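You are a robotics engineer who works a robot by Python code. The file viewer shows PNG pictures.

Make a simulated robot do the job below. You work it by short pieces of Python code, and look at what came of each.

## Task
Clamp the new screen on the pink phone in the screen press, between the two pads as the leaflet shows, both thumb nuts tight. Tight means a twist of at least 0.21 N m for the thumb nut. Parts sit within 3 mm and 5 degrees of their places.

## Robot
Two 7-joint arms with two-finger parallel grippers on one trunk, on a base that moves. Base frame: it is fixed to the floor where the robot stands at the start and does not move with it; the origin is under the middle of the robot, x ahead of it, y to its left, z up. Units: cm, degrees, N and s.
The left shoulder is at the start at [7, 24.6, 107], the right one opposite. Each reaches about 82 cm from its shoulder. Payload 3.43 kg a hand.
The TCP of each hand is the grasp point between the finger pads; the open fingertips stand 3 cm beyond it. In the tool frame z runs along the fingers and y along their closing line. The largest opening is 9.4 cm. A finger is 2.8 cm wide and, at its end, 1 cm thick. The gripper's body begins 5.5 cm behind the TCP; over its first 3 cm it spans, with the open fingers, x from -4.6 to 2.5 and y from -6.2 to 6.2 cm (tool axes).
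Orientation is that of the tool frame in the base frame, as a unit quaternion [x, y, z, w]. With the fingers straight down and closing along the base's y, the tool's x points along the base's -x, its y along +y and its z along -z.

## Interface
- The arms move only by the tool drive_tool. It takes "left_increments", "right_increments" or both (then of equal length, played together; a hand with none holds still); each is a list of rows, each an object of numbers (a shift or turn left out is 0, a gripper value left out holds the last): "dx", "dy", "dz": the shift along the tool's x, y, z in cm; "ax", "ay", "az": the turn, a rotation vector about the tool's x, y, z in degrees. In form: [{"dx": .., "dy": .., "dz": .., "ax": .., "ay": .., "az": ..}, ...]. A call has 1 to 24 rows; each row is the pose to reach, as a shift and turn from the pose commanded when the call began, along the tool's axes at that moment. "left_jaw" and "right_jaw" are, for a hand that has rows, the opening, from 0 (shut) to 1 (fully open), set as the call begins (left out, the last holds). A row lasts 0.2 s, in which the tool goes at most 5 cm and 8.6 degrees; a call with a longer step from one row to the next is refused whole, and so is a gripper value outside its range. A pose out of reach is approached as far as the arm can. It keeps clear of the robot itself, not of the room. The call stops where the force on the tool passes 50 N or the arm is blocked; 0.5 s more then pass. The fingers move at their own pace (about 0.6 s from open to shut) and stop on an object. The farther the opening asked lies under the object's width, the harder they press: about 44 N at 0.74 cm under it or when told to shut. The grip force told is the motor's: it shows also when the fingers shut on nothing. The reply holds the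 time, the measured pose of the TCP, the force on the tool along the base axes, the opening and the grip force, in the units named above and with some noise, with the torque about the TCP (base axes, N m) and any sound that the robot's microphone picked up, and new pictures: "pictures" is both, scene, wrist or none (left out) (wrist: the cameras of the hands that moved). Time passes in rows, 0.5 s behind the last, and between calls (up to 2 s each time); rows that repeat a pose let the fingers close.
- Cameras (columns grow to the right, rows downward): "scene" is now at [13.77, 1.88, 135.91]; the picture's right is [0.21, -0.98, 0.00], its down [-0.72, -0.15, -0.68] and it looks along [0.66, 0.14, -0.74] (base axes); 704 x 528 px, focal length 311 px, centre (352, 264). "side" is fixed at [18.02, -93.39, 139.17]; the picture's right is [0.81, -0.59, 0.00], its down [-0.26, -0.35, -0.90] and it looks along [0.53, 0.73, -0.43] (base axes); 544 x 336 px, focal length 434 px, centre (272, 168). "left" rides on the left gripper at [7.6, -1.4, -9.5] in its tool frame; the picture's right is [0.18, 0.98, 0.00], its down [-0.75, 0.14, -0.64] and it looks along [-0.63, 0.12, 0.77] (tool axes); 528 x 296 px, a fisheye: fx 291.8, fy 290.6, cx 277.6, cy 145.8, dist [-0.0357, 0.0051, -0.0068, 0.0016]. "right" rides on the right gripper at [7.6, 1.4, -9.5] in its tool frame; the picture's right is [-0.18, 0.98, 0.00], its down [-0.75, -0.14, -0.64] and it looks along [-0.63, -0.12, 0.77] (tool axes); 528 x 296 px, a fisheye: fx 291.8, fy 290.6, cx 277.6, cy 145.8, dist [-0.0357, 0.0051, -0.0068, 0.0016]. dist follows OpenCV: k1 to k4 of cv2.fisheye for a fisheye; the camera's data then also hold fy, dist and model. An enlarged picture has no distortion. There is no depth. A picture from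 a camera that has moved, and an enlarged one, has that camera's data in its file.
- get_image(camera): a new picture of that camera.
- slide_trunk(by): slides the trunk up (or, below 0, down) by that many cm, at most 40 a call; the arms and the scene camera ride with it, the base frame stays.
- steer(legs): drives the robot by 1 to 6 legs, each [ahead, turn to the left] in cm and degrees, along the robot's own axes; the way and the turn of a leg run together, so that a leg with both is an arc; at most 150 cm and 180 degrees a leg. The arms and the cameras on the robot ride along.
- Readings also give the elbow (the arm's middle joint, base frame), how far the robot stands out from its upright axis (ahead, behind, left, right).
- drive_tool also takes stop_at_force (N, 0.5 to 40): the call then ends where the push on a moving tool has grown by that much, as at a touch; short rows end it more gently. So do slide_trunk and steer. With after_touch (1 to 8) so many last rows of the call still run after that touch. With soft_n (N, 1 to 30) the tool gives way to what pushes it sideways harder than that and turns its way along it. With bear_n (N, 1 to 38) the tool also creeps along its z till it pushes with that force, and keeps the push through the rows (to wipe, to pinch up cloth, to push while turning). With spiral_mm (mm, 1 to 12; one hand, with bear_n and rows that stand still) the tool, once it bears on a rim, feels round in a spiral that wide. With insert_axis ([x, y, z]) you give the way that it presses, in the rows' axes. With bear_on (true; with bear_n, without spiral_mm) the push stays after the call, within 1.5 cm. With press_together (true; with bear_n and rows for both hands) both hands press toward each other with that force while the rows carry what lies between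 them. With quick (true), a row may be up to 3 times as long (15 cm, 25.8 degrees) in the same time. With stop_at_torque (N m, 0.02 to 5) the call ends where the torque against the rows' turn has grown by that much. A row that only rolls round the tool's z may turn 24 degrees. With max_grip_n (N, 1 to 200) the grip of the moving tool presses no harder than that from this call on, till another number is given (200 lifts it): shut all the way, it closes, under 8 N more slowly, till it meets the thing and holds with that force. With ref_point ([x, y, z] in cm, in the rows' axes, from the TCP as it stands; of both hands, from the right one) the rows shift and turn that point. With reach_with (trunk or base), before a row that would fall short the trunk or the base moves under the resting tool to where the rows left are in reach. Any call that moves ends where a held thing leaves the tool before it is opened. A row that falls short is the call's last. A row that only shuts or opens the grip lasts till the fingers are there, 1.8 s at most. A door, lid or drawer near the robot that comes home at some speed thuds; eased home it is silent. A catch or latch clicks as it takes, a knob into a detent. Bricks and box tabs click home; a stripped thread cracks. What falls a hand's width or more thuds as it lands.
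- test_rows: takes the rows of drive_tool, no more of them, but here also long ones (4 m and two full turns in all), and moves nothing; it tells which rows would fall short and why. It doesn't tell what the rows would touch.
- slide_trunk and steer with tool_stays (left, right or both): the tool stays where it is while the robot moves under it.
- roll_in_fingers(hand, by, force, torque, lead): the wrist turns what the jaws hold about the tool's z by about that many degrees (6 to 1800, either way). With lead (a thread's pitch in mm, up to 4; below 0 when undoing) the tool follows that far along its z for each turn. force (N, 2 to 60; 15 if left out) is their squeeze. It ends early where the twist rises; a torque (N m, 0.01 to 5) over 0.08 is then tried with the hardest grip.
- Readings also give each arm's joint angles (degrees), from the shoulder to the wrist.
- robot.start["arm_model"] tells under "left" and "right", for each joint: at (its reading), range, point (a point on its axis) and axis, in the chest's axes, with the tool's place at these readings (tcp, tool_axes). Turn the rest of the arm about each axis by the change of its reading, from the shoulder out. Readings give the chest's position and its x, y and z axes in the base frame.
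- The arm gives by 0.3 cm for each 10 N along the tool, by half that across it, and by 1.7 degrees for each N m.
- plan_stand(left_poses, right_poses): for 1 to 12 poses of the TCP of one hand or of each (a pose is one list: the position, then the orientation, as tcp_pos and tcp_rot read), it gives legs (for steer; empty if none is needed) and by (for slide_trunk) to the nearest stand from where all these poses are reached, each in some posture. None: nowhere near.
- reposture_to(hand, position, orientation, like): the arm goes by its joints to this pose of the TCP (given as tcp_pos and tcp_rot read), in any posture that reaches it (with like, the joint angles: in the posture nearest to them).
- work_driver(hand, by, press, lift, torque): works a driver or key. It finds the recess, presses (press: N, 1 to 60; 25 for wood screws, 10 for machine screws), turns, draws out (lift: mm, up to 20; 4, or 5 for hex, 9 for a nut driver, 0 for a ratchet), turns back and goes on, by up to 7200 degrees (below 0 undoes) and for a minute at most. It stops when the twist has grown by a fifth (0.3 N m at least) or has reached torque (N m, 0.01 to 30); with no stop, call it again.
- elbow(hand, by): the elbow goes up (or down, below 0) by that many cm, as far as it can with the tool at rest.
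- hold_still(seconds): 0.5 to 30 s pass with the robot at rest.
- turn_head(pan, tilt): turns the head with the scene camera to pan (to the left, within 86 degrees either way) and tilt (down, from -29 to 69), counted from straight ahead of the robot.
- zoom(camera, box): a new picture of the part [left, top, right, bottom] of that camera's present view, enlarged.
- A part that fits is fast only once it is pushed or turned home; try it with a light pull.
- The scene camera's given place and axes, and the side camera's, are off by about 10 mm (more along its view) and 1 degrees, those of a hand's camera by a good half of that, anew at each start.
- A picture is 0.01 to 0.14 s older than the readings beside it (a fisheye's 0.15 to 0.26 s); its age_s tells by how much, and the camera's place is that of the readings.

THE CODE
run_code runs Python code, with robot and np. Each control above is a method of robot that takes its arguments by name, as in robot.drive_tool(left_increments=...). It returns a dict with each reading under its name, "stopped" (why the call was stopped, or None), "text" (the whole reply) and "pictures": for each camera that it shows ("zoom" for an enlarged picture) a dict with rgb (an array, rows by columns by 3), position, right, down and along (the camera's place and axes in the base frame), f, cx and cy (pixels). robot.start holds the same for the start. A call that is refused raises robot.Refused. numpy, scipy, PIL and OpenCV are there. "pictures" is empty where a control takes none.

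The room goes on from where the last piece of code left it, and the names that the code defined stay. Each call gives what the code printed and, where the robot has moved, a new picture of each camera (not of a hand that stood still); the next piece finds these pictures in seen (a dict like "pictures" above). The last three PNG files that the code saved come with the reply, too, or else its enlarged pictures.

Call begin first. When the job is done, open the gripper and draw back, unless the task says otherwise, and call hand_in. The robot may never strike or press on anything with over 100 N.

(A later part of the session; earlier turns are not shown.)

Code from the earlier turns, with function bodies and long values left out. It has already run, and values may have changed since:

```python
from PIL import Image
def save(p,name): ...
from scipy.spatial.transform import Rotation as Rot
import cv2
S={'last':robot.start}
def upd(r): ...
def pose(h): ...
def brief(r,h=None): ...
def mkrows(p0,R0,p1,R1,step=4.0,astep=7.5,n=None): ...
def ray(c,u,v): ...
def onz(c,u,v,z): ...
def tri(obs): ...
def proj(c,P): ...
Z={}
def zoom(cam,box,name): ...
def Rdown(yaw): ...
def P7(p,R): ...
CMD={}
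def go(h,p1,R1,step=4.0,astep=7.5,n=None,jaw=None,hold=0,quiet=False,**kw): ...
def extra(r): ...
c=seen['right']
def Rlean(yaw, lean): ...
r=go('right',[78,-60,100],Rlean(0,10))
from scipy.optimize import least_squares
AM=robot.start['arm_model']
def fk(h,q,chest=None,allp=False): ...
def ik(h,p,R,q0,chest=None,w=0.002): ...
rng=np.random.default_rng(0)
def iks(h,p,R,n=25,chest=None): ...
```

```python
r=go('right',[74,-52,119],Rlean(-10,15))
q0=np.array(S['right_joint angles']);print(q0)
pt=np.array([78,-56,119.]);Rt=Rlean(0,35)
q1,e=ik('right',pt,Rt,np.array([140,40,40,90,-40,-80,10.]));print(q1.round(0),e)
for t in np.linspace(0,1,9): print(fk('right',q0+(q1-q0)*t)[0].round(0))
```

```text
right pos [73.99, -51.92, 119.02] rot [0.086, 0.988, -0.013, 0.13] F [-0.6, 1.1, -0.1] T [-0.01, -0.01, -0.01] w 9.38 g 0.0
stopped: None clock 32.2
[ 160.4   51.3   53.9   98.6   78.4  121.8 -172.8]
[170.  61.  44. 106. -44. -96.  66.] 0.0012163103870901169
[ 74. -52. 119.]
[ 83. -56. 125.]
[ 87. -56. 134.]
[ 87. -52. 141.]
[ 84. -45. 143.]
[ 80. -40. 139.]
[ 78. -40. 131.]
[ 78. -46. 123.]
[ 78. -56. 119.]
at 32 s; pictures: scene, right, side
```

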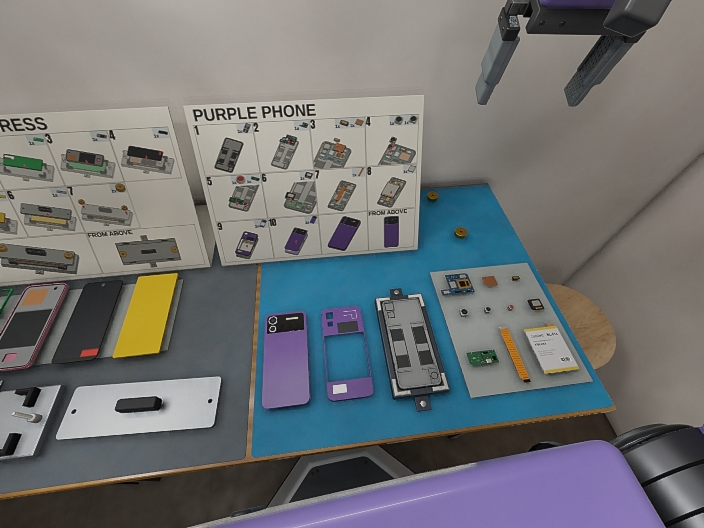

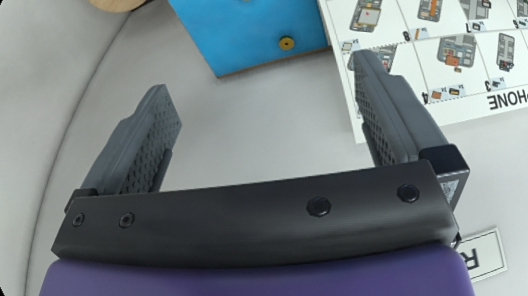

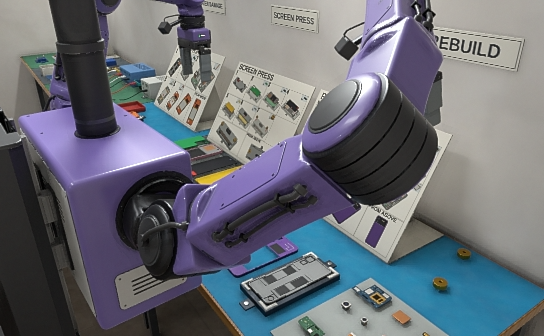

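```python
pt=np.array([78,-50,119.]);Rt=Rlean(10,35)
q1,e=ik('right',pt,Rt,np.array([140,40,40,90,-40,-80,10.]),w=0.01);print(q1.round(0),e)
r=upd(robot.reposture_to(hand='right',position=pt.tolist(),orientation=Rt.as_quat().tolist(),like=q1.tolist()));CMD.clear();brief(r,'right');extra(r);print(r['right_joint angles'])
r=go('right',[80,-60,98],Rlean(15,15));print(r['right_joint angles'],r['right_elbow'])
```

```text
[170.  54.  43. 107. -39. -87.  57.] 0.0245188183564613
right pos [78.11, -50.19, 118.98] rot [-0.083, 0.95, 0.027, 0.3] F [-0.1, 0.2, -0.1] T [0.01, 0.01, -0.02] w 9.38 g 0.1
stopped: None clock 36.8
[164.6, 56.9, 49.5, 107.0, -40.9, -90.5, 59.8]
right pos [79.79, -59.71, 97.83] rot [-0.131, 0.983, 0.017, 0.128] F [1.0, -0.5, 0.5] T [0.0, -0.01, -0.01] w 9.38 g 0.0
stopped: None clock 38.5
[142.4, 70.9, 45.1, 106.4, -50.8, -91.9, 43.4] [44.82, -75.73, 114.8]
at 39 s; pictures: scene, right, side
```

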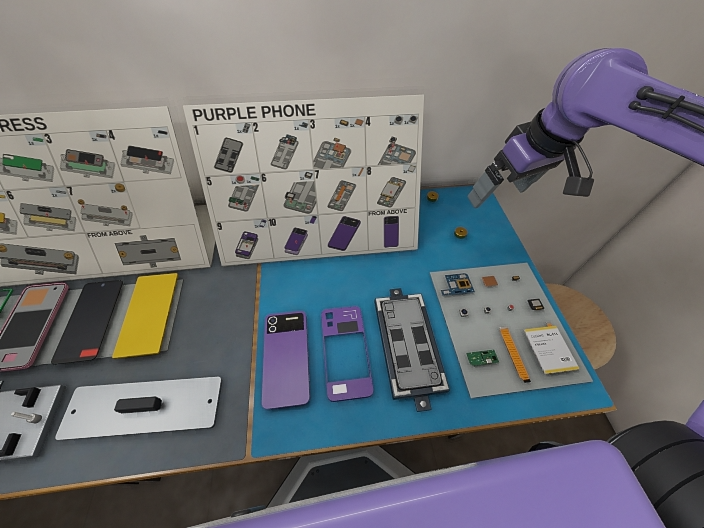

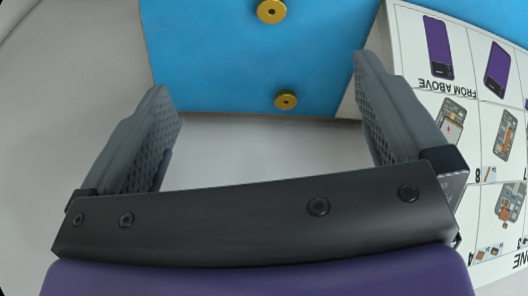

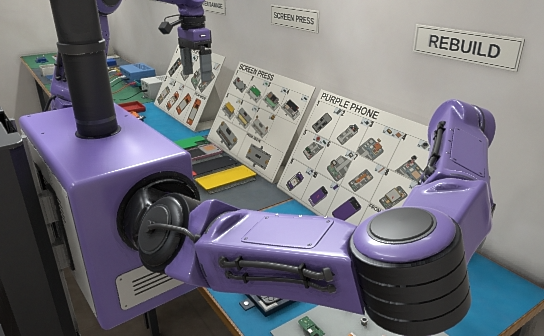

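```python
CAL={'left':np.zeros(6),'right':np.zeros(6)}
CPOS={'left':np.array([7.6,-1.4,-9.5]),'right':np.array([7.6,1.4,-9.5])}
def corr(c,d=None):
    # camera with mount correction applied
    if 'hand' not in c: return c
    d=CAL[c['hand']] if d is None else d
    Rt=c['R'];D=(Rt*Rot.from_rotvec(np.radians(d[3:]))*Rt.inv())
    o=dict(c);o['position']=np.array(c['position'])+Rt.apply(d[:3])
    for k in('right','down','along'):o[k]=D.apply(np.array(c[k]))
    return o
def tag(c,h):
    c['hand']=h;c['p'],c['R']=pose(h);return c
def img(h):
    r=robot.get_image(camera=h);return tag(r['pictures'][h],h)
def zat(h,P,half,full=None,name=None):
    full=full or img(h)
    u,v=proj(corr(full),P);hw=half;hh=half*296/528
    u=np.clip(u,hw,528-hw);v=np.clip(v,hh,296-hh)
    c=robot.zoom(camera=h,box=[int(u-hw),int(v-hh),int(u+hw),int(v+hh)])['pictures']['zoom'];tag(c,h)
    if name: save(c,name+'.png');Z[name]=c
    return c
NA=np.array([84.5,-58.,79.5]);NB=np.array([98.5,-55.,79.5])
r=go('right',[78,-60,92],Rlean(15,5))
f=img('right')
a=zat('right',NA,50,f,'a');b=zat('right',NB,50,f,'b')
print({k:v for k,v in a.items() if k!='rgb'})
```

```text
right pos [77.85, -59.9, 92.12] rot [-0.132, 0.99, 0.005, 0.043] F [-0.3, 0.3, -0.5] T [0.0, 0.0, -0.03] w 9.38 g 0.0
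stopped: None clock 39.6
{'position': array([ 69.5 , -60.52, 100.81]), 'right': array([-0.0807,  0.9966,  0.0161]), 'down': array([0.7087, 0.0459, 0.704 ]), 'along': array([ 0.7008,  0.0683, -0.71  ]), 'f': 1483.0, 'cx': 207.7, 'cy': 516.2, 'age_s': 0.259, 'hand': 'right', 'p': array([ 77.85, -59.9 ,  92.12]), 'R': Rotation.from_matrix(array([[-0.96143078, -0.26194769,  0.08387049],
                            [-0.26108717,  0.96508098,  0.0212648 ],
                            [-0.08651208, -0.00145287, -0.99624974]]))}
at 40 s; pictures: scene, right, side, a.png, b.png
```

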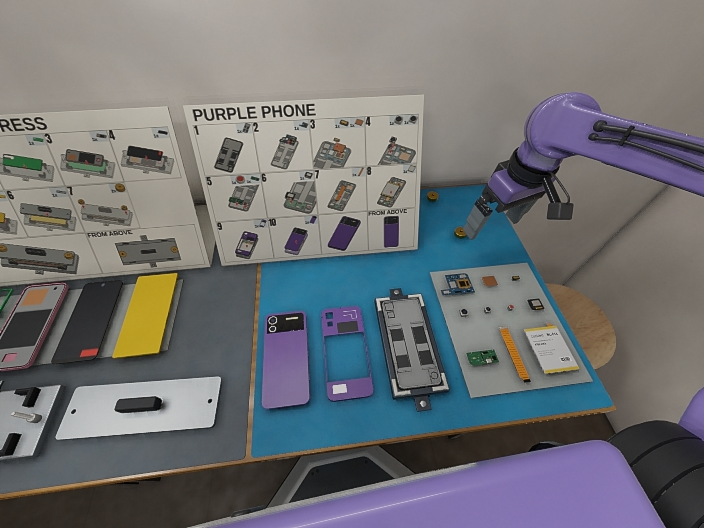

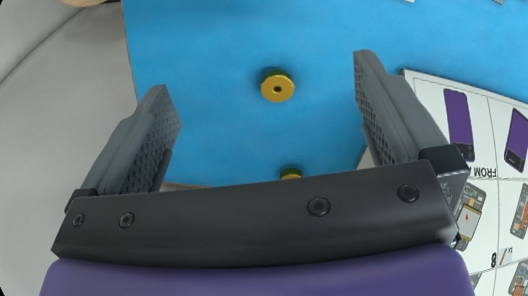

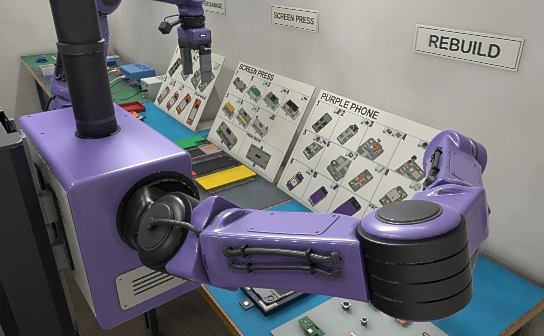

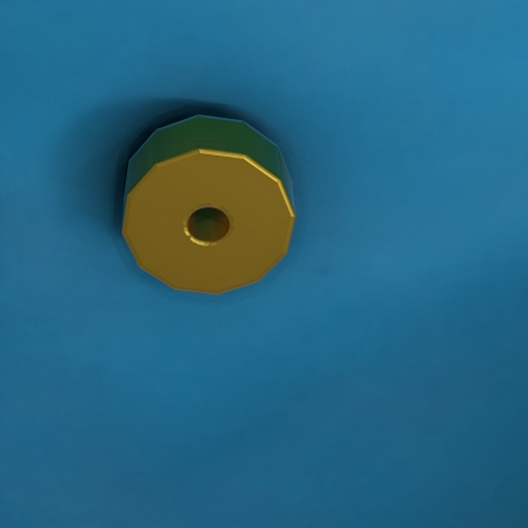

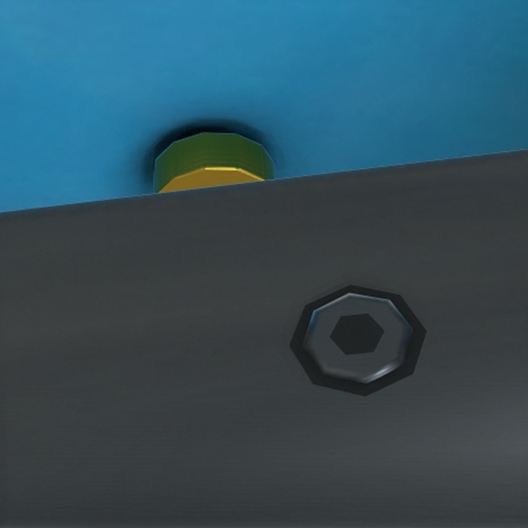

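```python
def zat(h,P,half,full=None,name=None):
    full=full or img(h)
    u,v=proj(corr(full),P)
    u=np.clip(u,half,528-half);v=np.clip(v,half,296-half)
    c=robot.zoom(camera=h,box=[int(u-half),int(v-half),int(u+half),int(v+half)])['pictures']['zoom'];tag(c,h)
    if name: save(c,name+'.png');Z[name]=c
    return c
def rays(c,uv):
    uv=np.asarray(uv,float)
    if 'dist' in c:
        K=np.array([[c['f'],0,c['cx']],[0,c.get('fy',c['f']),c['cy']],[0,0,1.]])
        xy=cv2.fisheye.undistortPoints(uv[None],K,np.array(c['dist'],float))[0]
    else: xy=(uv-[c['cx'],c['cy']])/[c['f'],c.get('fy',c['f'])]
    return xy[:,:1]*np.array(c['right'])+xy[:,1:]*np.array(c['down'])+np.array(c['along'])
def onzs(c,uv,z):
    d=rays(c,uv);o=np.array(c['position']);return o+d*((z-o[2])/d[:,2:3])
def nutcenter(c,z=79.5):
    a=c['rgb'].astype(float);m=((a[...,0]>a[...,1]*1.08)&(a[...,0]>a[...,2]*2.0)&(a[...,0]>60)).astype(np.uint8)
    m=cv2.morphologyEx(m,cv2.MORPH_OPEN,np.ones((3,3),np.uint8))
    cs,_=cv2.findContours(m,cv2.RETR_EXTERNAL,cv2.CHAIN_APPROX_NONE)
    if not cs: return None
    k=max(cs,key=cv2.contourArea);k=cv2.convexHull(k)[:,0].astype(float)
    P=onzs(c,k,z);M=cv2.moments((P[:,:2]*100).astype(np.float32));C=np.array([M['m10'],M['m01']])/M['m00']/100
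    dia=2*np.sqrt(M['m00']/np.pi)/100
    return proj(c,[*C,z]),dia,C
OBS=[];tiles=[]
for p,R,which in [([78,-60,92],Rlean(15,5),'A'),([83,-60,91],Rlean(15,15),'AB'),([82,-62,93],Rlean(50,15),'AB'),([81,-58,90],Rlean(-25,0),'A'),([84,-62,90],Rlean(85,0),'A'),([86,-62,92],Rlean(30,30),'B'),([91,-62,89],Rlean(40,25),'B'),([82,-60,100],Rlean(15,10),'AB'),([83,-59,87],Rlean(15,0),'A')]:
    r=go('right',p,R,hold=2,quiet=True);f=img('right')
    for w in which:
        c=zat('right',NA if w=='A' else NB,45,f);n=nutcenter(c)
        print(w,p,None if n is None else [np.round(x,2) for x in n]);OBS.append((w,c,n));tiles.append(cv2.resize(c['rgb'],(264,264)))
while len(tiles)%4: tiles.append(tiles[0]*0)
Image.fromarray(np.vstack([np.hstack(tiles[i:i+4]) for i in range(0,len(tiles),4)])).save('a.png')
```

```text
A [78, -60, 92] [array([206.87, 258.43]), np.float64(2.9), array([ 84.24, -58.9 ])]
A [83, -60, 91] [array([198.12, 174.88]), np.float64(2.95), array([ 84.17, -58.92])]
B [83, -60, 91] [array([213.1, 246.8]), np.float64(2.94), array([ 97.8 , -56.07])]
A [82, -62, 93] [array([232.03, 251.91]), np.float64(2.89), array([ 84.44, -58.68])]
B [82, -62, 93] [array([259.93, 234.53]), np.float64(2.84), array([ 97.67, -55.97])]
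A [81, -58, 90] [array([143.83, 264.06]), np.float64(2.96), array([ 83.31, -59.14])]
A [84, -62, 90] [array([246.96, 259.35]), np.float64(2.91), array([ 84.68, -58.4 ])]
B [86, -62, 92] [array([231.74, 274.38]), np.float64(2.97), array([ 98.48, -55.7 ])]
B [91, -62, 89] [array([269.62, 240.68]), np.float64(2.95), array([ 97.63, -55.44])]
A [82, -60, 100] [array([214.2 ,  48.19]), np.float64(2.43), array([ 83.82, -59.06])]
B [82, -60, 100] [array([211.61, 215.08]), np.float64(2.82), array([ 96.6 , -56.34])]
A [83, -59, 87] [array([124.29, 182.94]), np.float64(2.97), array([ 83.38, -59.68])]
at 56 s; pictures: scene, right, side, a.png
```

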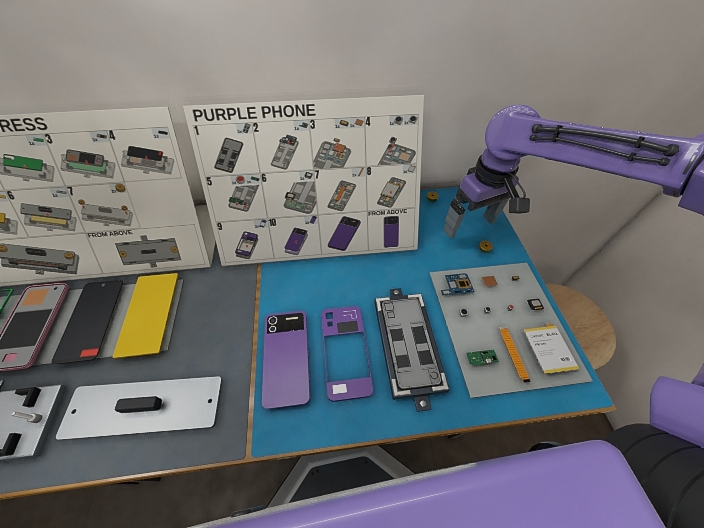

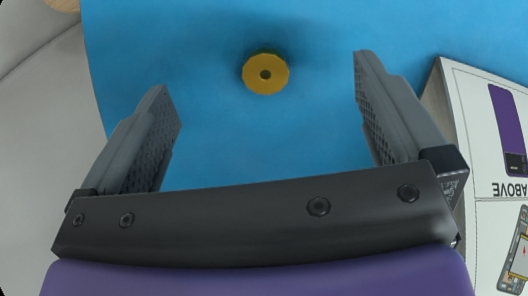

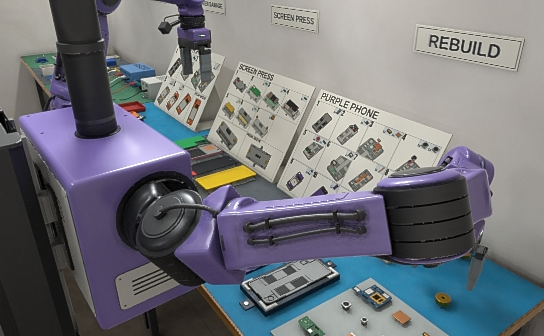

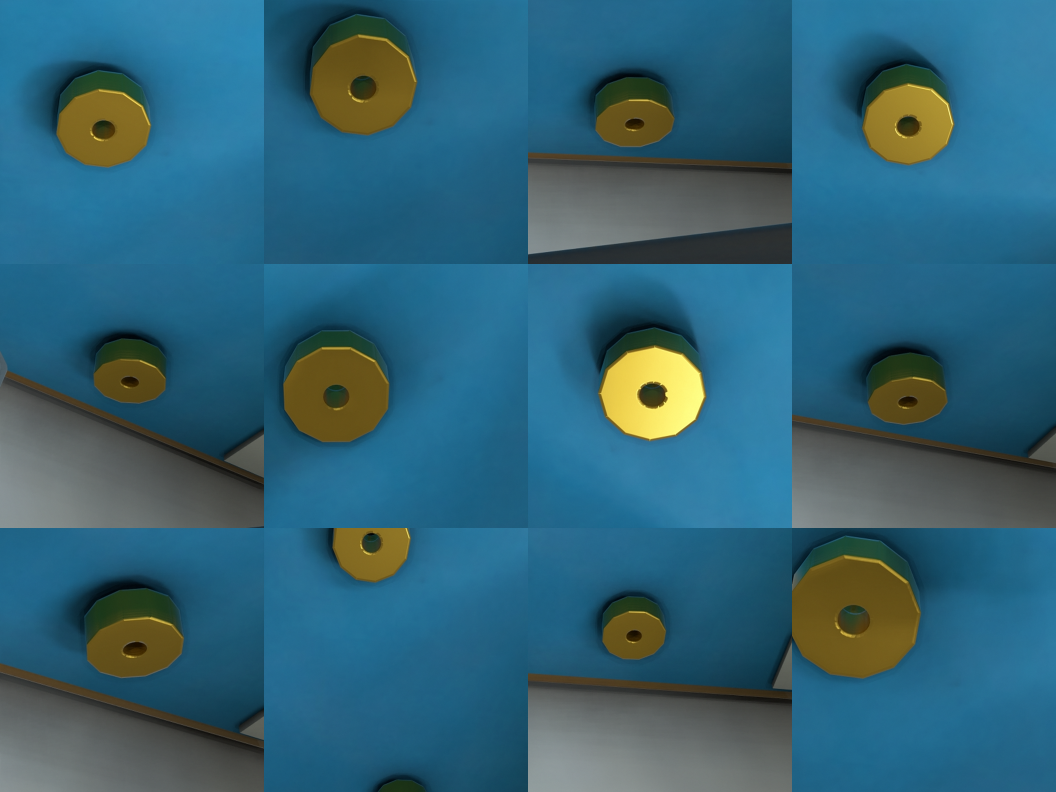

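```python
print(onz(seen['scene'],486,246,79.5),onz(seen['scene'],461,232,79.5),onz(seen['side'],443,297,79.5),onz(seen['side'],440,282,79.5),onz(seen['right'],265,74,79.5))
print(S['last']['text'])
zoom('scene',[420,170,540,270],'a');zoom('side',[410,240,510,320],'b')
```

```text
[ 79.76621522 -62.52416397  79.5       ] [ 84.62737684 -58.37592565  79.5       ] [ 83.63769177 -60.20522001  79.5       ] [ 86.9699502  -57.22546728  79.5       ] [ 83.32334922 -59.7353271   79.5       ]
clock: 55.8
left_tcp_pos: [70.61, 15.6, 112.62]
left_tcp_rot: [-0.012, 1.0, 0.0, 0.001]
left_force: [-0.1, 0.3, 0.2]
left_mean force: [0.07, -0.25, -0.21]
left_wrist_torque: [0.03, 0.0, -0.01]
left_gripper_width: 9.39
left_finger_force: 0.2
left_joint angles: [169.6, -7.1, -29.8, 95.5, 39.9, -94.6, -2.4]
left_elbow: [42.09, -2.07, 135.14]
right_tcp_pos: [82.83, -58.87, 86.99]
right_tcp_rot: [-0.129, 0.992, 0.0, 0.0]
right_force: [0.4, -0.1, -0.2]
right_mean force: [0.68, -0.05, -0.31]
right_wrist_torque: [0.01, 0.03, -0.01]
right_gripper_width: 9.38
right_finger_force: 0.1
right_joint angles: [122.1, 54.7, 44.8, 90.6, -46.3, -86.3, 37.7]
right_elbow: [52.83, -71.11, 115.2]
right joints allow a turn about the tool's z of: [200.0, -220.0]
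trunk travel left (down, up): [-65.1, 18.9]
robot x, y, heading: [27.89, -24.68, 1.5]
stands out: [60.0, 27.2, 45.3, 54.7]
chest position: [27.88, -24.82, 107.09]
chest axes: [[0.9997, 0.0262, 0.0003], [-0.0262, 0.9997, 0.0002], [-0.0003, -0.0002, 1.0]]
head pan, tilt: [-10.1, 54.9]
at 56 s; pictures: a.png, b.png
```

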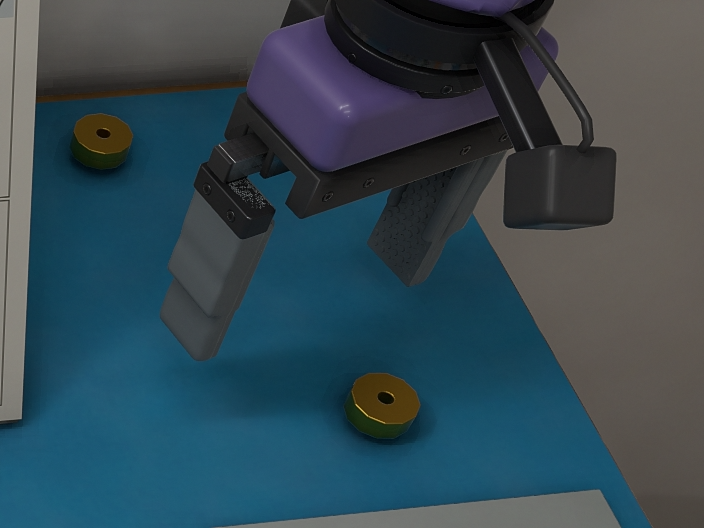

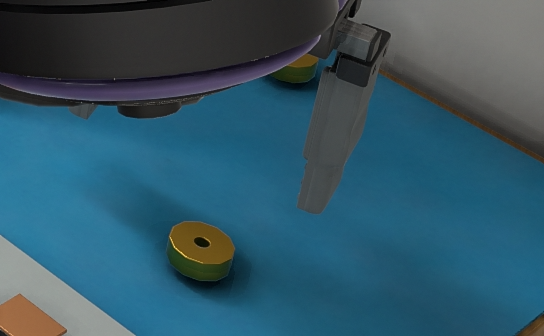

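```python
print({k:v.get('age_s') for k,v in seen.items()})
r=upd(robot.hold_still(seconds=1.5));extra(r)
f=img('right');save(f,'c.png')
a=zoom('scene',[420,170,560,290],'a');b=zoom('side',[400,240,520,335],'b')
```

```text
{'scene': 0.041, 'right': 0.239, 'left': 0.206, 'side': 0.111}
at 57 s; pictures: scene, side, c.png, a.png, b.png
```

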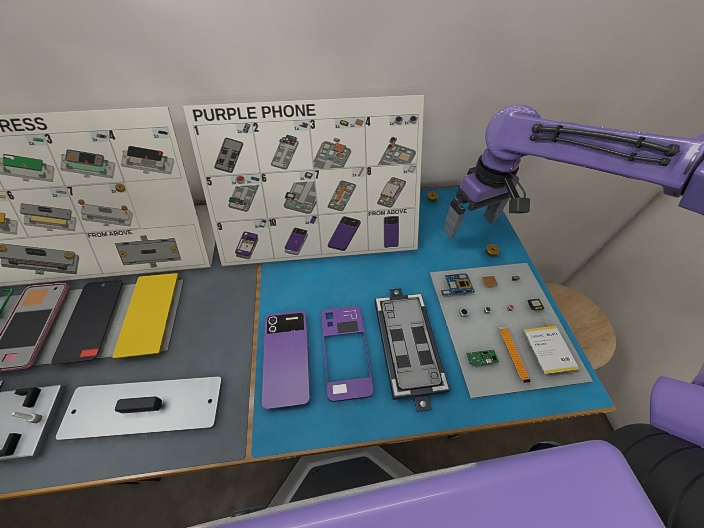

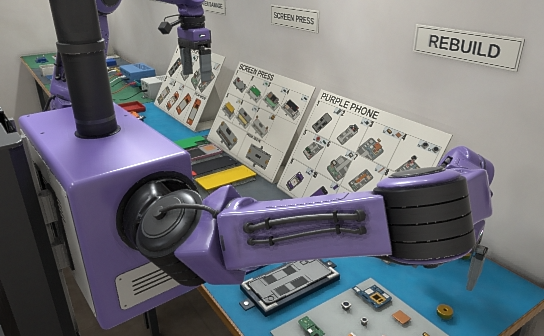

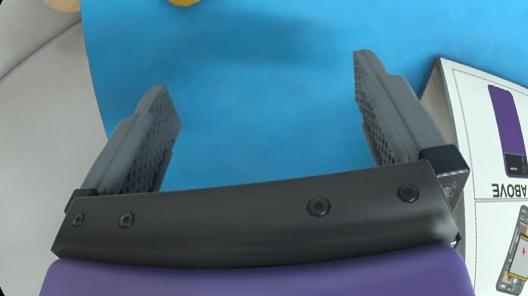

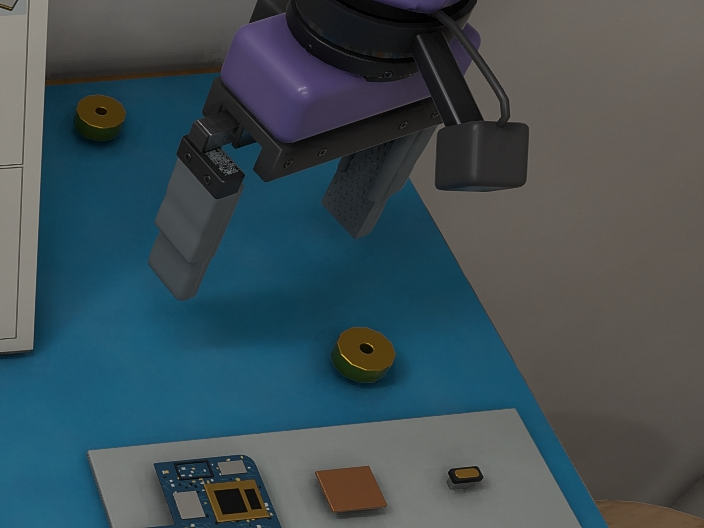

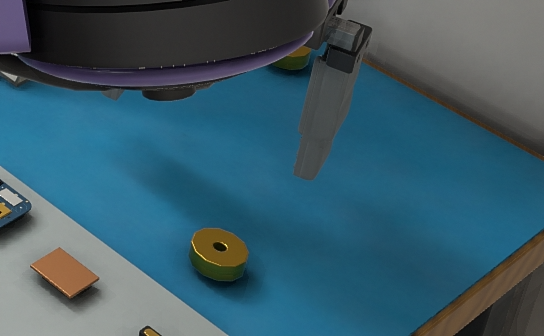

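```python
def ba(h,obs,P0,prior=(0.6,0.7),extra_res=None,sig=0.04):
    names=list(P0)
    def res(x,full=True):
        out=[]
        for n,c,uv in obs:
            cc=corr(c,x[:6]);o,d=ray(cc,*uv);P=x[6+3*names.index(n):9+3*names.index(n)]
            out.append(np.cross(P-o,d))
        if not full: return np.array(out)
        e=[] if extra_res is None else extra_res({n:x[6+3*i:9+3*i] for i,n in enumerate(names)},x[:6])
        return np.r_[np.concatenate(out)/sig,x[:3]/prior[0],x[3:6]/prior[1],e]
    s=least_squares(res,np.r_[CAL[h],np.concatenate([P0[n] for n in names])],loss='soft_l1',f_scale=2)
    cov=np.linalg.inv(s.jac.T@s.jac);sd=np.sqrt(np.diag(cov))
    print('cal',s.x[:6].round(3),'sd',sd[:6].round(3));e=np.linalg.norm(res(s.x,False),axis=1);print('res',e.round(2),'rms',np.sqrt((e**2).mean()).round(3))
    pts={n:s.x[6+3*i:9+3*i] for i,n in enumerate(names)}
    for i,n in enumerate(names):print(n,pts[n].round(2),sd[6+3*i:9+3*i].round(2))
    return s.x[:6],pts
obsR=[(w,c,n[0]) for i,(w,c,n) in enumerate(OBS) if i not in (9,11)]
NA2=np.array([78.8,-63.3,79.8])
for p,R in [([78,-63.3,88],Rlean(15,0)),([76,-63.3,90],Rlean(-20,15)),([78,-63.3,88],Rlean(70,0))]:
    r=go('right',p,R,hold=2,quiet=True)
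    c=zat('right',NA2,55,name='a');n=nutcenter(c);print(n);obsR.append(('A2',c,n[0]))
CAL['right'],pts=ba('right',obsR,dict(A=NA,B=NB,A2=NA2),extra_res=lambda P,d:[(P['A'][2]-P['B'][2])/.03,(P['A'][2]-P['A2'][2])/.03])
```

```text
(array([204.83017839, 198.55850975]), np.float64(2.978849853401876), array([ 77.68176294, -64.28730165]))
(array([186.3407585 , 229.42214433]), np.float64(2.9749501502247626), array([ 77.87453927, -64.22437867]))
(array([260.77842194, 238.85588585]), np.float64(2.9864760955912835), array([ 78.59866619, -63.91343497]))
cal [-1.175  0.972 -0.774  0.861 -0.698  0.672] sd [0.128 0.102 0.162 0.309 0.259 0.36 ]
res [0.11 0.06 0.13 0.11 0.11 0.14 0.1  0.29 0.07 0.02 0.06 0.06 0.01] rms 0.119
A [ 83.78 -58.33  82.87] [0.04 0.04 0.2 ]
B [ 96.01 -56.02  82.87] [0.1 0.1 0.2]
A2 [ 77.77 -63.24  82.88] [0.04 0.04 0.2 ]
at 63 s; pictures: scene, right, side, a.png
```

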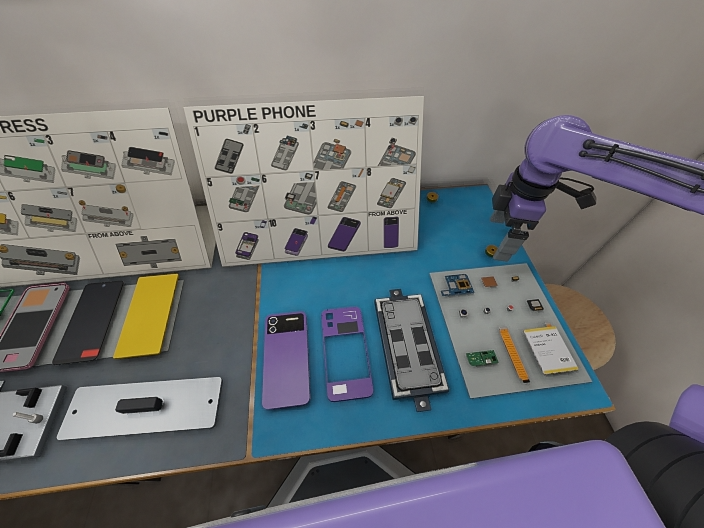

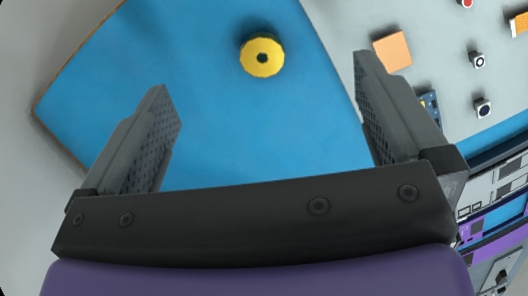

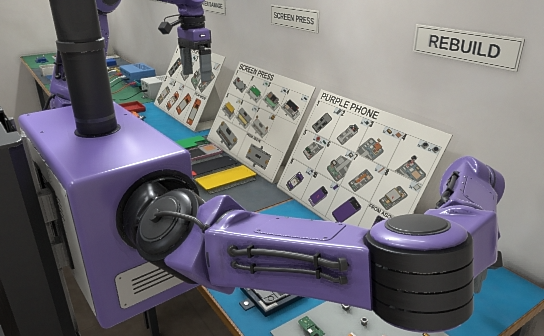

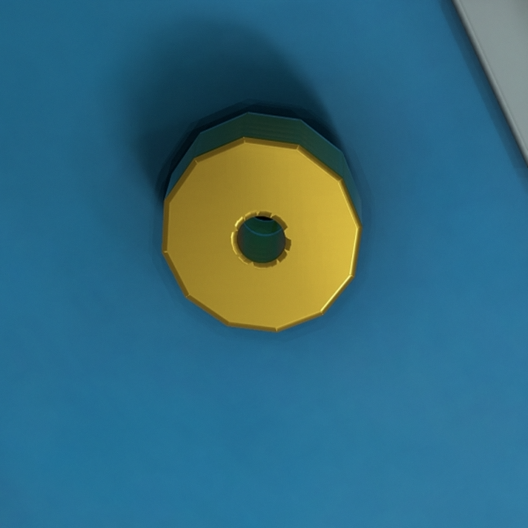

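```python
r=go('right',[86,-60,89],Rlean(15,0),hold=2)
f=img('right')
c=robot.zoom(camera='right',box=[120,60,200,140])['pictures']['zoom'];Z['rfL']=tag(c,'right');save(c,'a.png')
c=robot.zoom(camera='right',box=[330,30,410,110])['pictures']['zoom'];Z['rfR']=tag(c,'right');save(c,'b.png')
r=go('right',[86,-60,87],Rlean(15,0),jaw=0.0,hold=4)
c=robot.zoom(camera='right',box=[200,20,320,140])['pictures']['zoom'];Z['rfC']=tag(c,'right');save(c,'c.png')
r=go('right',[86,-60,80],Rlean(15,0),step=0.3,stop_at_force=3)
```

```text
right pos [85.78, -59.77, 89.04] rot [-0.131, 0.991, -0.002, 0.0] F [0.5, -0.1, -0.4] T [0.0, 0.0, -0.01] w 9.38 g 0.0
stopped: None clock 65.3
right pos [85.74, -59.87, 86.88] rot [-0.131, 0.991, -0.002, -0.002] F [0.1, -0.2, -0.2] T [-0.01, -0.01, -0.01] w 0.01 g 32.8
stopped: None clock 66.4
right pos [85.81, -60.0, 83.02] rot [-0.13, 0.991, -0.002, -0.001] F [0.2, -0.2, 0.5] T [-0.01, 0.06, -0.02] w 0.01 g 33.5
stopped: stopped in row 16 (right hand): the force on the tool changed by as much as was asked; the commanded pose now lies on the row's line, as far along as the tool got clock 70.2
  >> stopped in row 16 (right hand): the force on the tool changed by as much as was asked; the commanded pose now lies on the row's line, as far along as the tool got
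at 70 s; pictures: scene, right, side, a.png, b.png, c.png
```

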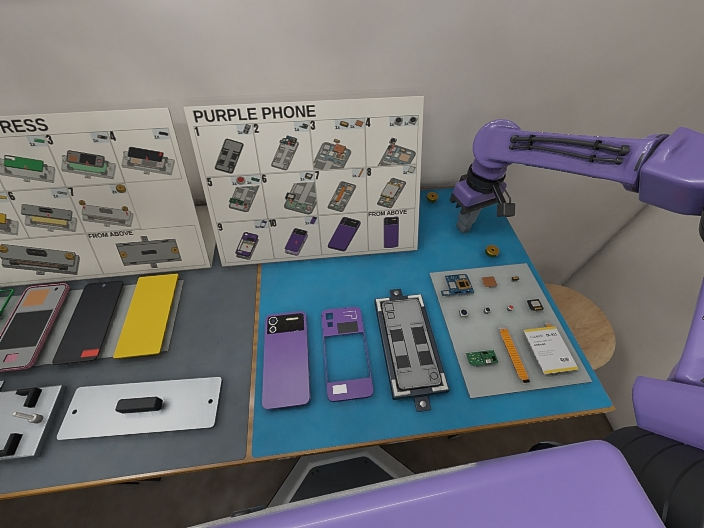

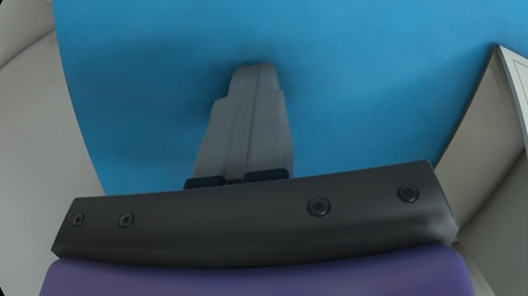

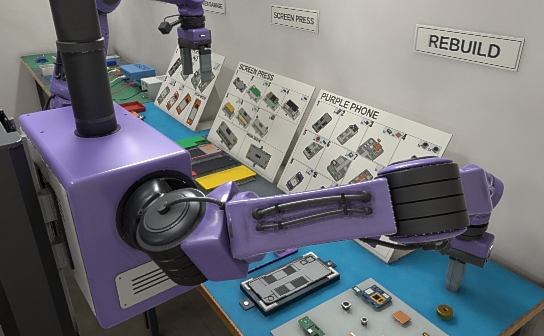

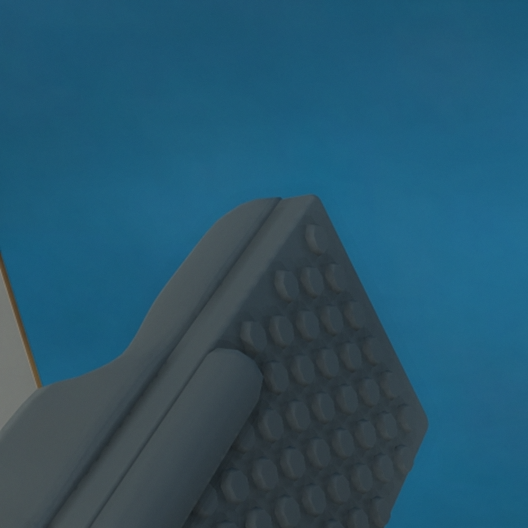

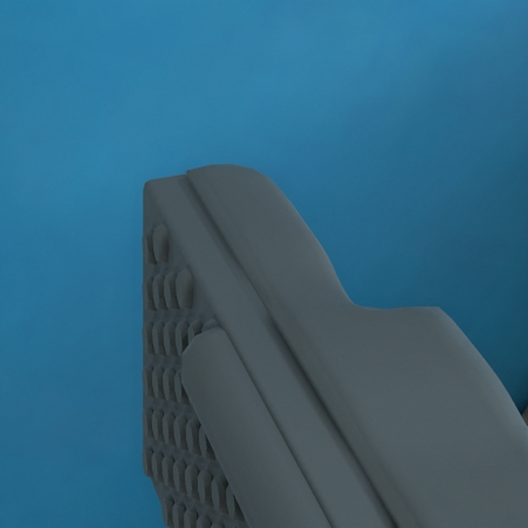

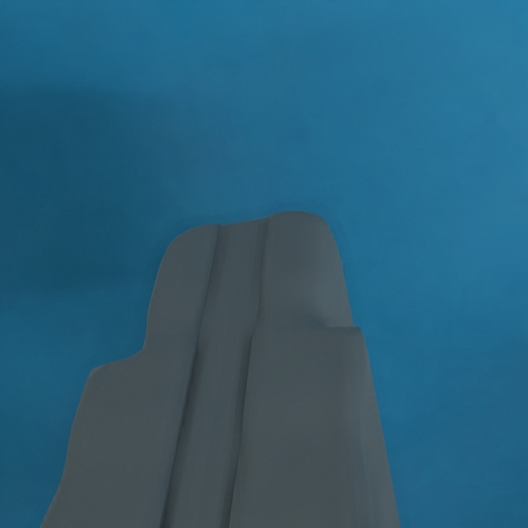

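```python
r=go('right',[84,-61,88],Rlean(15,0),jaw=1.0,hold=1)
def ba2(h,obs,P0,fobs,extra_res=None,prior=(0.5,0.6),sig=0.002,verbose=True):
    names=list(P0)
    def res(x,full=True):
        out=[];fo=[]
        for n,c,uv in obs:
            cc=corr(c,x[:6]);o,d=ray(cc,*uv);P=x[8+3*names.index(n):11+3*names.index(n)]
            out.append(np.cross(P-o,d)/(np.linalg.norm(P-o) if full else 1))
        for c,uv,(sx,y) in fobs:
            cc=corr(c,x[:6]);o,d=ray(cc,*uv);P=c['p']+c['R'].apply([sx*x[6]+x[7],y,3.0])
            fo.append(np.cross(P-o,d))
        if not full: return np.array(out),np.array(fo)
        e=[] if extra_res is None else extra_res({n:x[8+3*i:11+3*i] for i,n in enumerate(names)},x[:6])
        return np.r_[np.concatenate(out)/sig,np.concatenate(fo)/0.04,x[:3]/prior[0],x[3:6]/prior[1],(x[6]-1.3)/.15,x[7]/.03,e]
    s=least_squares(res,np.r_[CAL[h],1.3,0,np.concatenate([P0[n] for n in names])],loss='soft_l1',f_scale=2)
    cov=np.linalg.inv(s.jac.T@s.jac);sd=np.sqrt(np.diag(cov))
    a,b=res(s.x,False);e=np.linalg.norm(a,axis=1)
    pts={n:s.x[8+3*i:11+3*i] for i,n in enumerate(names)}
    if verbose:
        print('cal',s.x[:8].round(3),'sd',sd[:8].round(3));print('res',e.round(2),'rms',np.sqrt((e**2).mean()).round(3),'fing',np.linalg.norm(b,axis=1).round(2))
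        for i,n in enumerate(names):print(n,pts[n].round(2),sd[8+3*i:11+3*i].round(2))
    return s.x[:6],pts
fobsR=[(Z['rfL'],(316,194),(1,-4.69)),(Z['rfL'],(429,425),(-1,-4.69)),(Z['rfR'],(143,180),(1,4.69)),(Z['rfR'],(143,474),(-1,4.69)),(Z['rfC'],(245,221),(1,0))]
CAL['right']=np.zeros(6)
CAL['right'],pts=ba2('right',obsR,dict(A=NA,B=NB,A2=NA2),fobsR,extra_res=lambda P,d:[(P['A'][2]-P['B'][2])/.03,(P['A'][2]-P['A2'][2])/.03])
for w,c,uv in obsR: print(w,np.round(nutcenter(corr(c),pts['A'][2])[1],2),np.round(nutcenter(corr(c),pts['A'][2])[2],2))
```

```text
right pos [83.92, -60.82, 87.95] rot [-0.131, 0.991, 0.001, 0.001] F [-0.2, 0.2, 0.4] T [-0.03, 0.02, 0.03] w 9.36 g 0.2
stopped: None clock 71.3
cal [-0.615  0.73   0.093  0.583 -0.65  -0.767  1.41  -0.022] sd [0.088 0.079 0.077 0.264 0.356 0.24  0.025 0.032]
res [0.19 0.08 0.12 0.01 0.08 0.19 0.09 0.48 0.04 0.22 0.23 0.12 0.06] rms 0.187 fing [0.07 0.04 0.02 0.05 0.07]
A [ 83.8  -58.33  81.24] [0.04 0.04 0.12]
B [ 96.39 -55.58  81.26] [0.09 0.08 0.12]
A2 [ 77.81 -63.41  81.23] [0.04 0.03 0.12]
A 2.7 [ 83.8  -58.14]
A 2.72 [ 83.89 -58.29]
B 2.75 [ 96.59 -55.5 ]
A 2.69 [ 83.8  -58.34]
B 2.69 [ 96.28 -55.58]
A 2.72 [ 83.62 -58.39]
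A 2.67 [ 83.84 -58.41]
B 2.79 [ 97.18 -55.51]
B 2.71 [ 96.37 -55.54]
B 2.69 [ 96.12 -55.69]
A2 2.7 [ 77.57 -63.38]
A2 2.73 [ 77.95 -63.42]
A2 2.71 [ 77.82 -63.47]
at 71 s; pictures: scene, right, side
```

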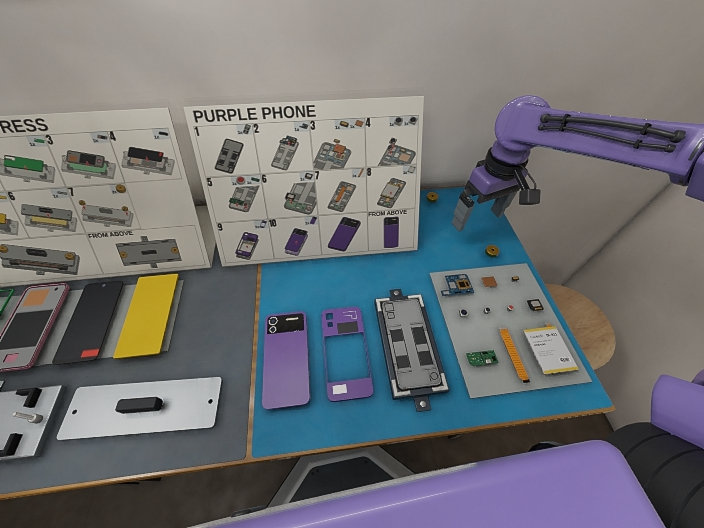

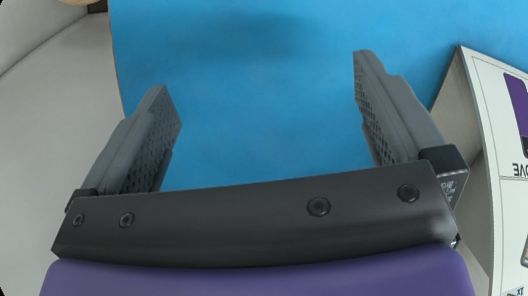

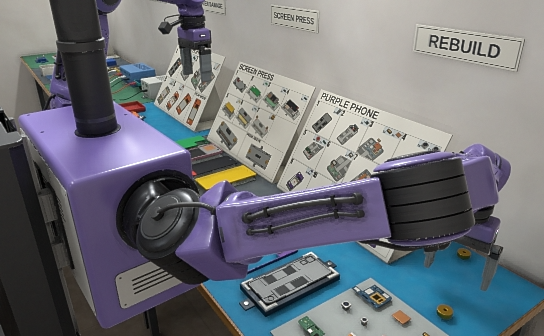

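```python
def settle(t=1.0):
    r=upd(robot.hold_still(seconds=t));return r
r=go('left',[64,28,112],Rdown(0),quiet=True)
r=go('right',[77.8,-63.4,87],Rlean(15,0),jaw=0.6,hold=1);r=settle();brief(r,'right')
c=zat('right',[77.8,-63.4,81.2],55,name='a');n=nutcenter(corr(c),81.22);print(n)
r=settle();brief(r,'right')
c=zat('right',[77.8,-63.4,81.2],55,name='a');n=nutcenter(corr(c),81.22);print(n)
```

```text
right pos [78.0, -63.4, 86.83] rot [-0.132, 0.991, 0.001, 0.001] F [-0.5, 0.0, -0.4] T [0.01, -0.01, -0.02] w 5.7 g 0.0
stopped: None clock 73.8
right pos [77.97, -63.33, 86.95] rot [-0.131, 0.991, 0.001, 0.0] F [-0.2, 0.0, -0.3] T [-0.02, 0.01, 0.04] w 5.7 g 0.0
stopped: None clock 74.8
(array([269.93929471, 285.56890046]), np.float64(2.722338813493989), array([ 77.76778899, -63.43297718]))
right pos [77.97, -63.33, 86.95] rot [-0.131, 0.991, 0.001, 0.0] F [0.4, -0.1, -0.2] T [0.05, 0.02, -0.01] w 5.7 g 0.0
stopped: None clock 75.8
(array([269.38558094, 284.49341148]), np.float64(2.7212729846782993), array([ 77.75336023, -63.44185663]))
at 76 s; pictures: scene, right, left, side, a.png
```

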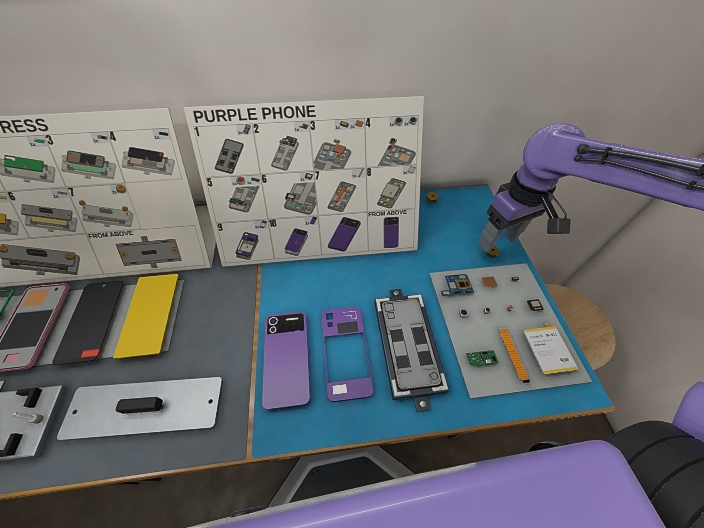

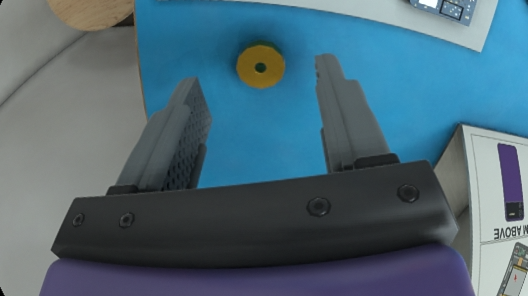

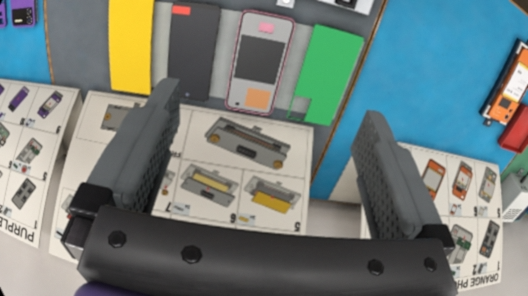

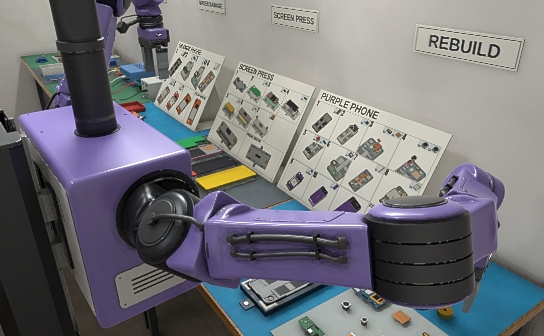

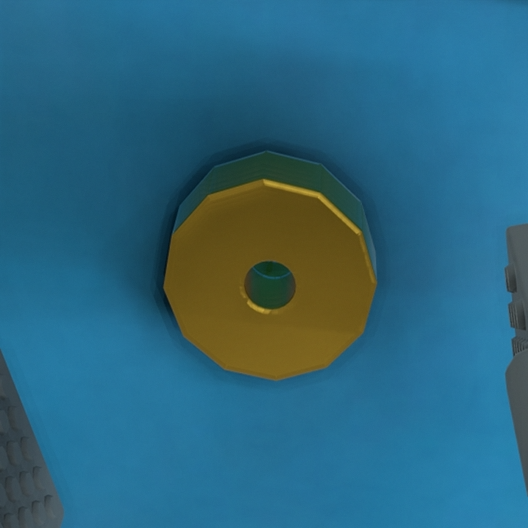

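```python
r=go('right',[77.76,-63.44,83.25],Rlean(15,0),step=0.8,stop_at_force=5)
r=go('right',[77.76,-63.44,83.25],Rlean(15,0),jaw=0.0,max_grip_n=20,hold=5)
r=go('right',[77.76,-63.44,93],Rlean(15,0),step=2)
```

```text
right pos [77.9, -63.4, 83.16] rot [-0.132, 0.991, 0.001, 0.0] F [-0.5, -0.2, 0.5] T [-0.02, 0.02, 0.01] w 5.7 g 0.1
stopped: None clock 77.9
right pos [77.79, -63.26, 83.17] rot [-0.132, 0.991, 0.001, 0.0] F [-0.5, -0.7, -0.4] T [0.0, 0.04, -0.03] w 2.72 g 17.0
stopped: None clock 80.6
right pos [77.83, -63.27, 93.14] rot [-0.132, 0.991, 0.002, 0.0] F [-0.2, -0.3, -0.8] T [0.02, -0.01, -0.02] w 2.72 g 17.2
stopped: None clock 82.2
at 82 s; pictures: scene, right, side
```

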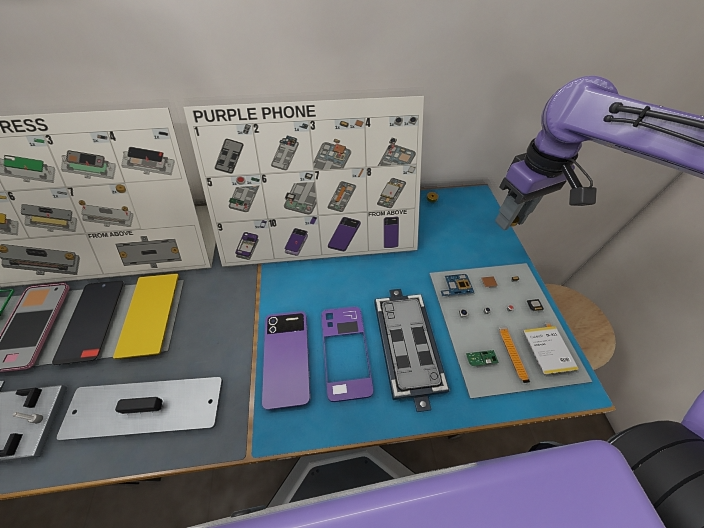

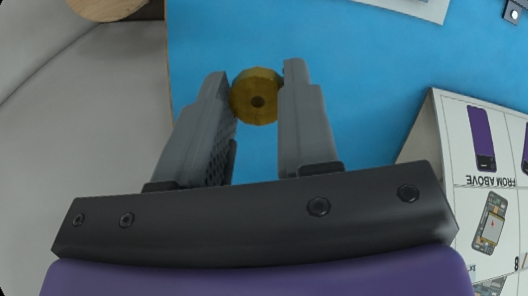

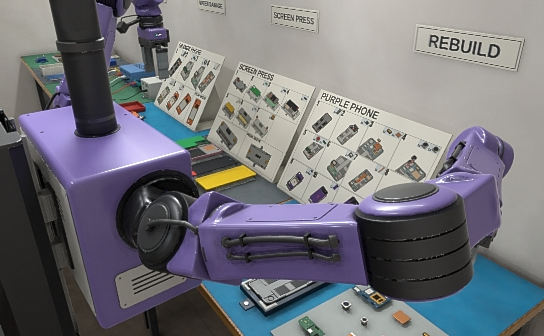

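```python
sc=seen['scene']
for q in [(168,351),(184,279),(253,350),(257,280),(221,378),(211,267)]: print(q,onz(sc,*q,80).round(1))
r=go('right',[72,-45,95],Rlean(25,0),quiet=True)
r=go('right',[68,-5,92],Rlean(35,0));print(r['right_joint angles'],r['right_elbow'])
```

```text
(168, 351) [65.1  4.1 80. ]
(184, 279) [80.6  3.7 80. ]
(253, 350) [ 63.  -11.1  80. ]
(257, 280) [ 78.1 -11.4  80. ]
(221, 378) [58.8 -5.8 80. ]
(211, 267) [82.9 -1.6 80. ]
right pos [67.93, -5.11, 92.4] rot [-0.301, 0.954, 0.003, 0.0] F [0.1, 0.0, -0.6] T [0.01, 0.02, 0.01] w 2.72 g 17.1
stopped: None clock 86.6
[120.3, -19.5, 66.4, 69.1, -24.1, -86.0, 67.2] [58.69, -36.55, 119.4]
at 87 s; pictures: scene, right, side
```

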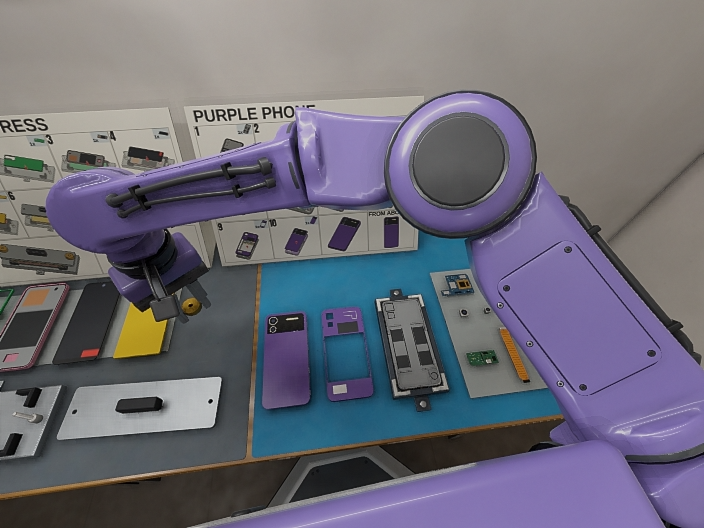

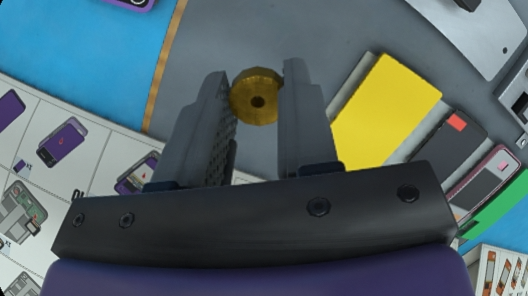

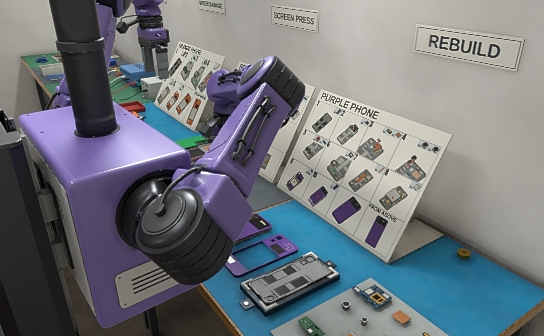

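```python
r=go('right',[73,-4.5,85],Rlean(35,0),step=2)
r=go('right',[73,-4.5,82.7],Rlean(35,0),step=0.3,stop_at_force=2.5)
p,R=pose('right')
r=go('right',p,R,jaw=0.55,hold=3)
r=go('right',[72,-6,94],Rlean(35,0),step=2.5)
save(img('right'),'a.png')
r=go('right',[72,-45,96],Rlean(25,0),quiet=True)
r=go('right',[80,-60,94],Rlean(35,10),quiet=True)
r=go('right',[91,-60,88],Rlean(40,20),step=2.5);settle();print(S['right_joint angles'])
c=zat('right',[96.4,-55.6,81.2],55,name='b');n=nutcenter(corr(c),81.22);print(n)
```

```text
right pos [73.07, -4.23, 85.2] rot [-0.301, 0.954, 0.003, 0.0] F [-0.2, 0.4, -0.7] T [-0.01, -0.01, 0.0] w 2.72 g 17.1
stopped: None clock 88.1
right pos [73.08, -4.33, 83.08] rot [-0.301, 0.954, 0.003, 0.0] F [-0.2, -0.9, 0.4] T [-0.01, -0.01, -0.01] w 2.72 g 17.4
stopped: stopped in row 8 (right hand): the force on the tool changed by as much as was asked; the commanded pose now lies on the row's line, as far along as the tool got clock 90.5
  >> stopped in row 8 (right hand): the force on the tool changed by as much as was asked; the commanded pose now lies on the row's line, as far along as the tool got
right pos [72.91, -4.43, 83.09] rot [-0.301, 0.954, 0.003, 0.0] F [1.0, -1.7, 0.1] T [-0.02, 0.02, 0.02] w 5.22 g 0.0
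stopped: None clock 91.6
right pos [71.84, -5.99, 94.18] rot [-0.301, 0.954, -0.002, 0.0] F [0.8, 1.3, 0.0] T [0.04, -0.02, 0.03] w 5.22 g 0.1
stopped: None clock 93.2
right pos [91.05, -60.14, 88.4] rot [-0.338, 0.925, 0.057, 0.163] F [0.0, -0.1, 0.8] T [-0.02, 0.01, -0.01] w 5.22 g 0.0
stopped: None clock 99.2
[104.4, 58.2, 67.8, 77.4, -51.7, -75.0, -2.9]
(array([265.89221325, 280.87124785]), np.float64(2.7090560319764694), array([ 96.4294471 , -55.59223331]))
at 100 s; pictures: scene, right, side, a.png, b.png
```

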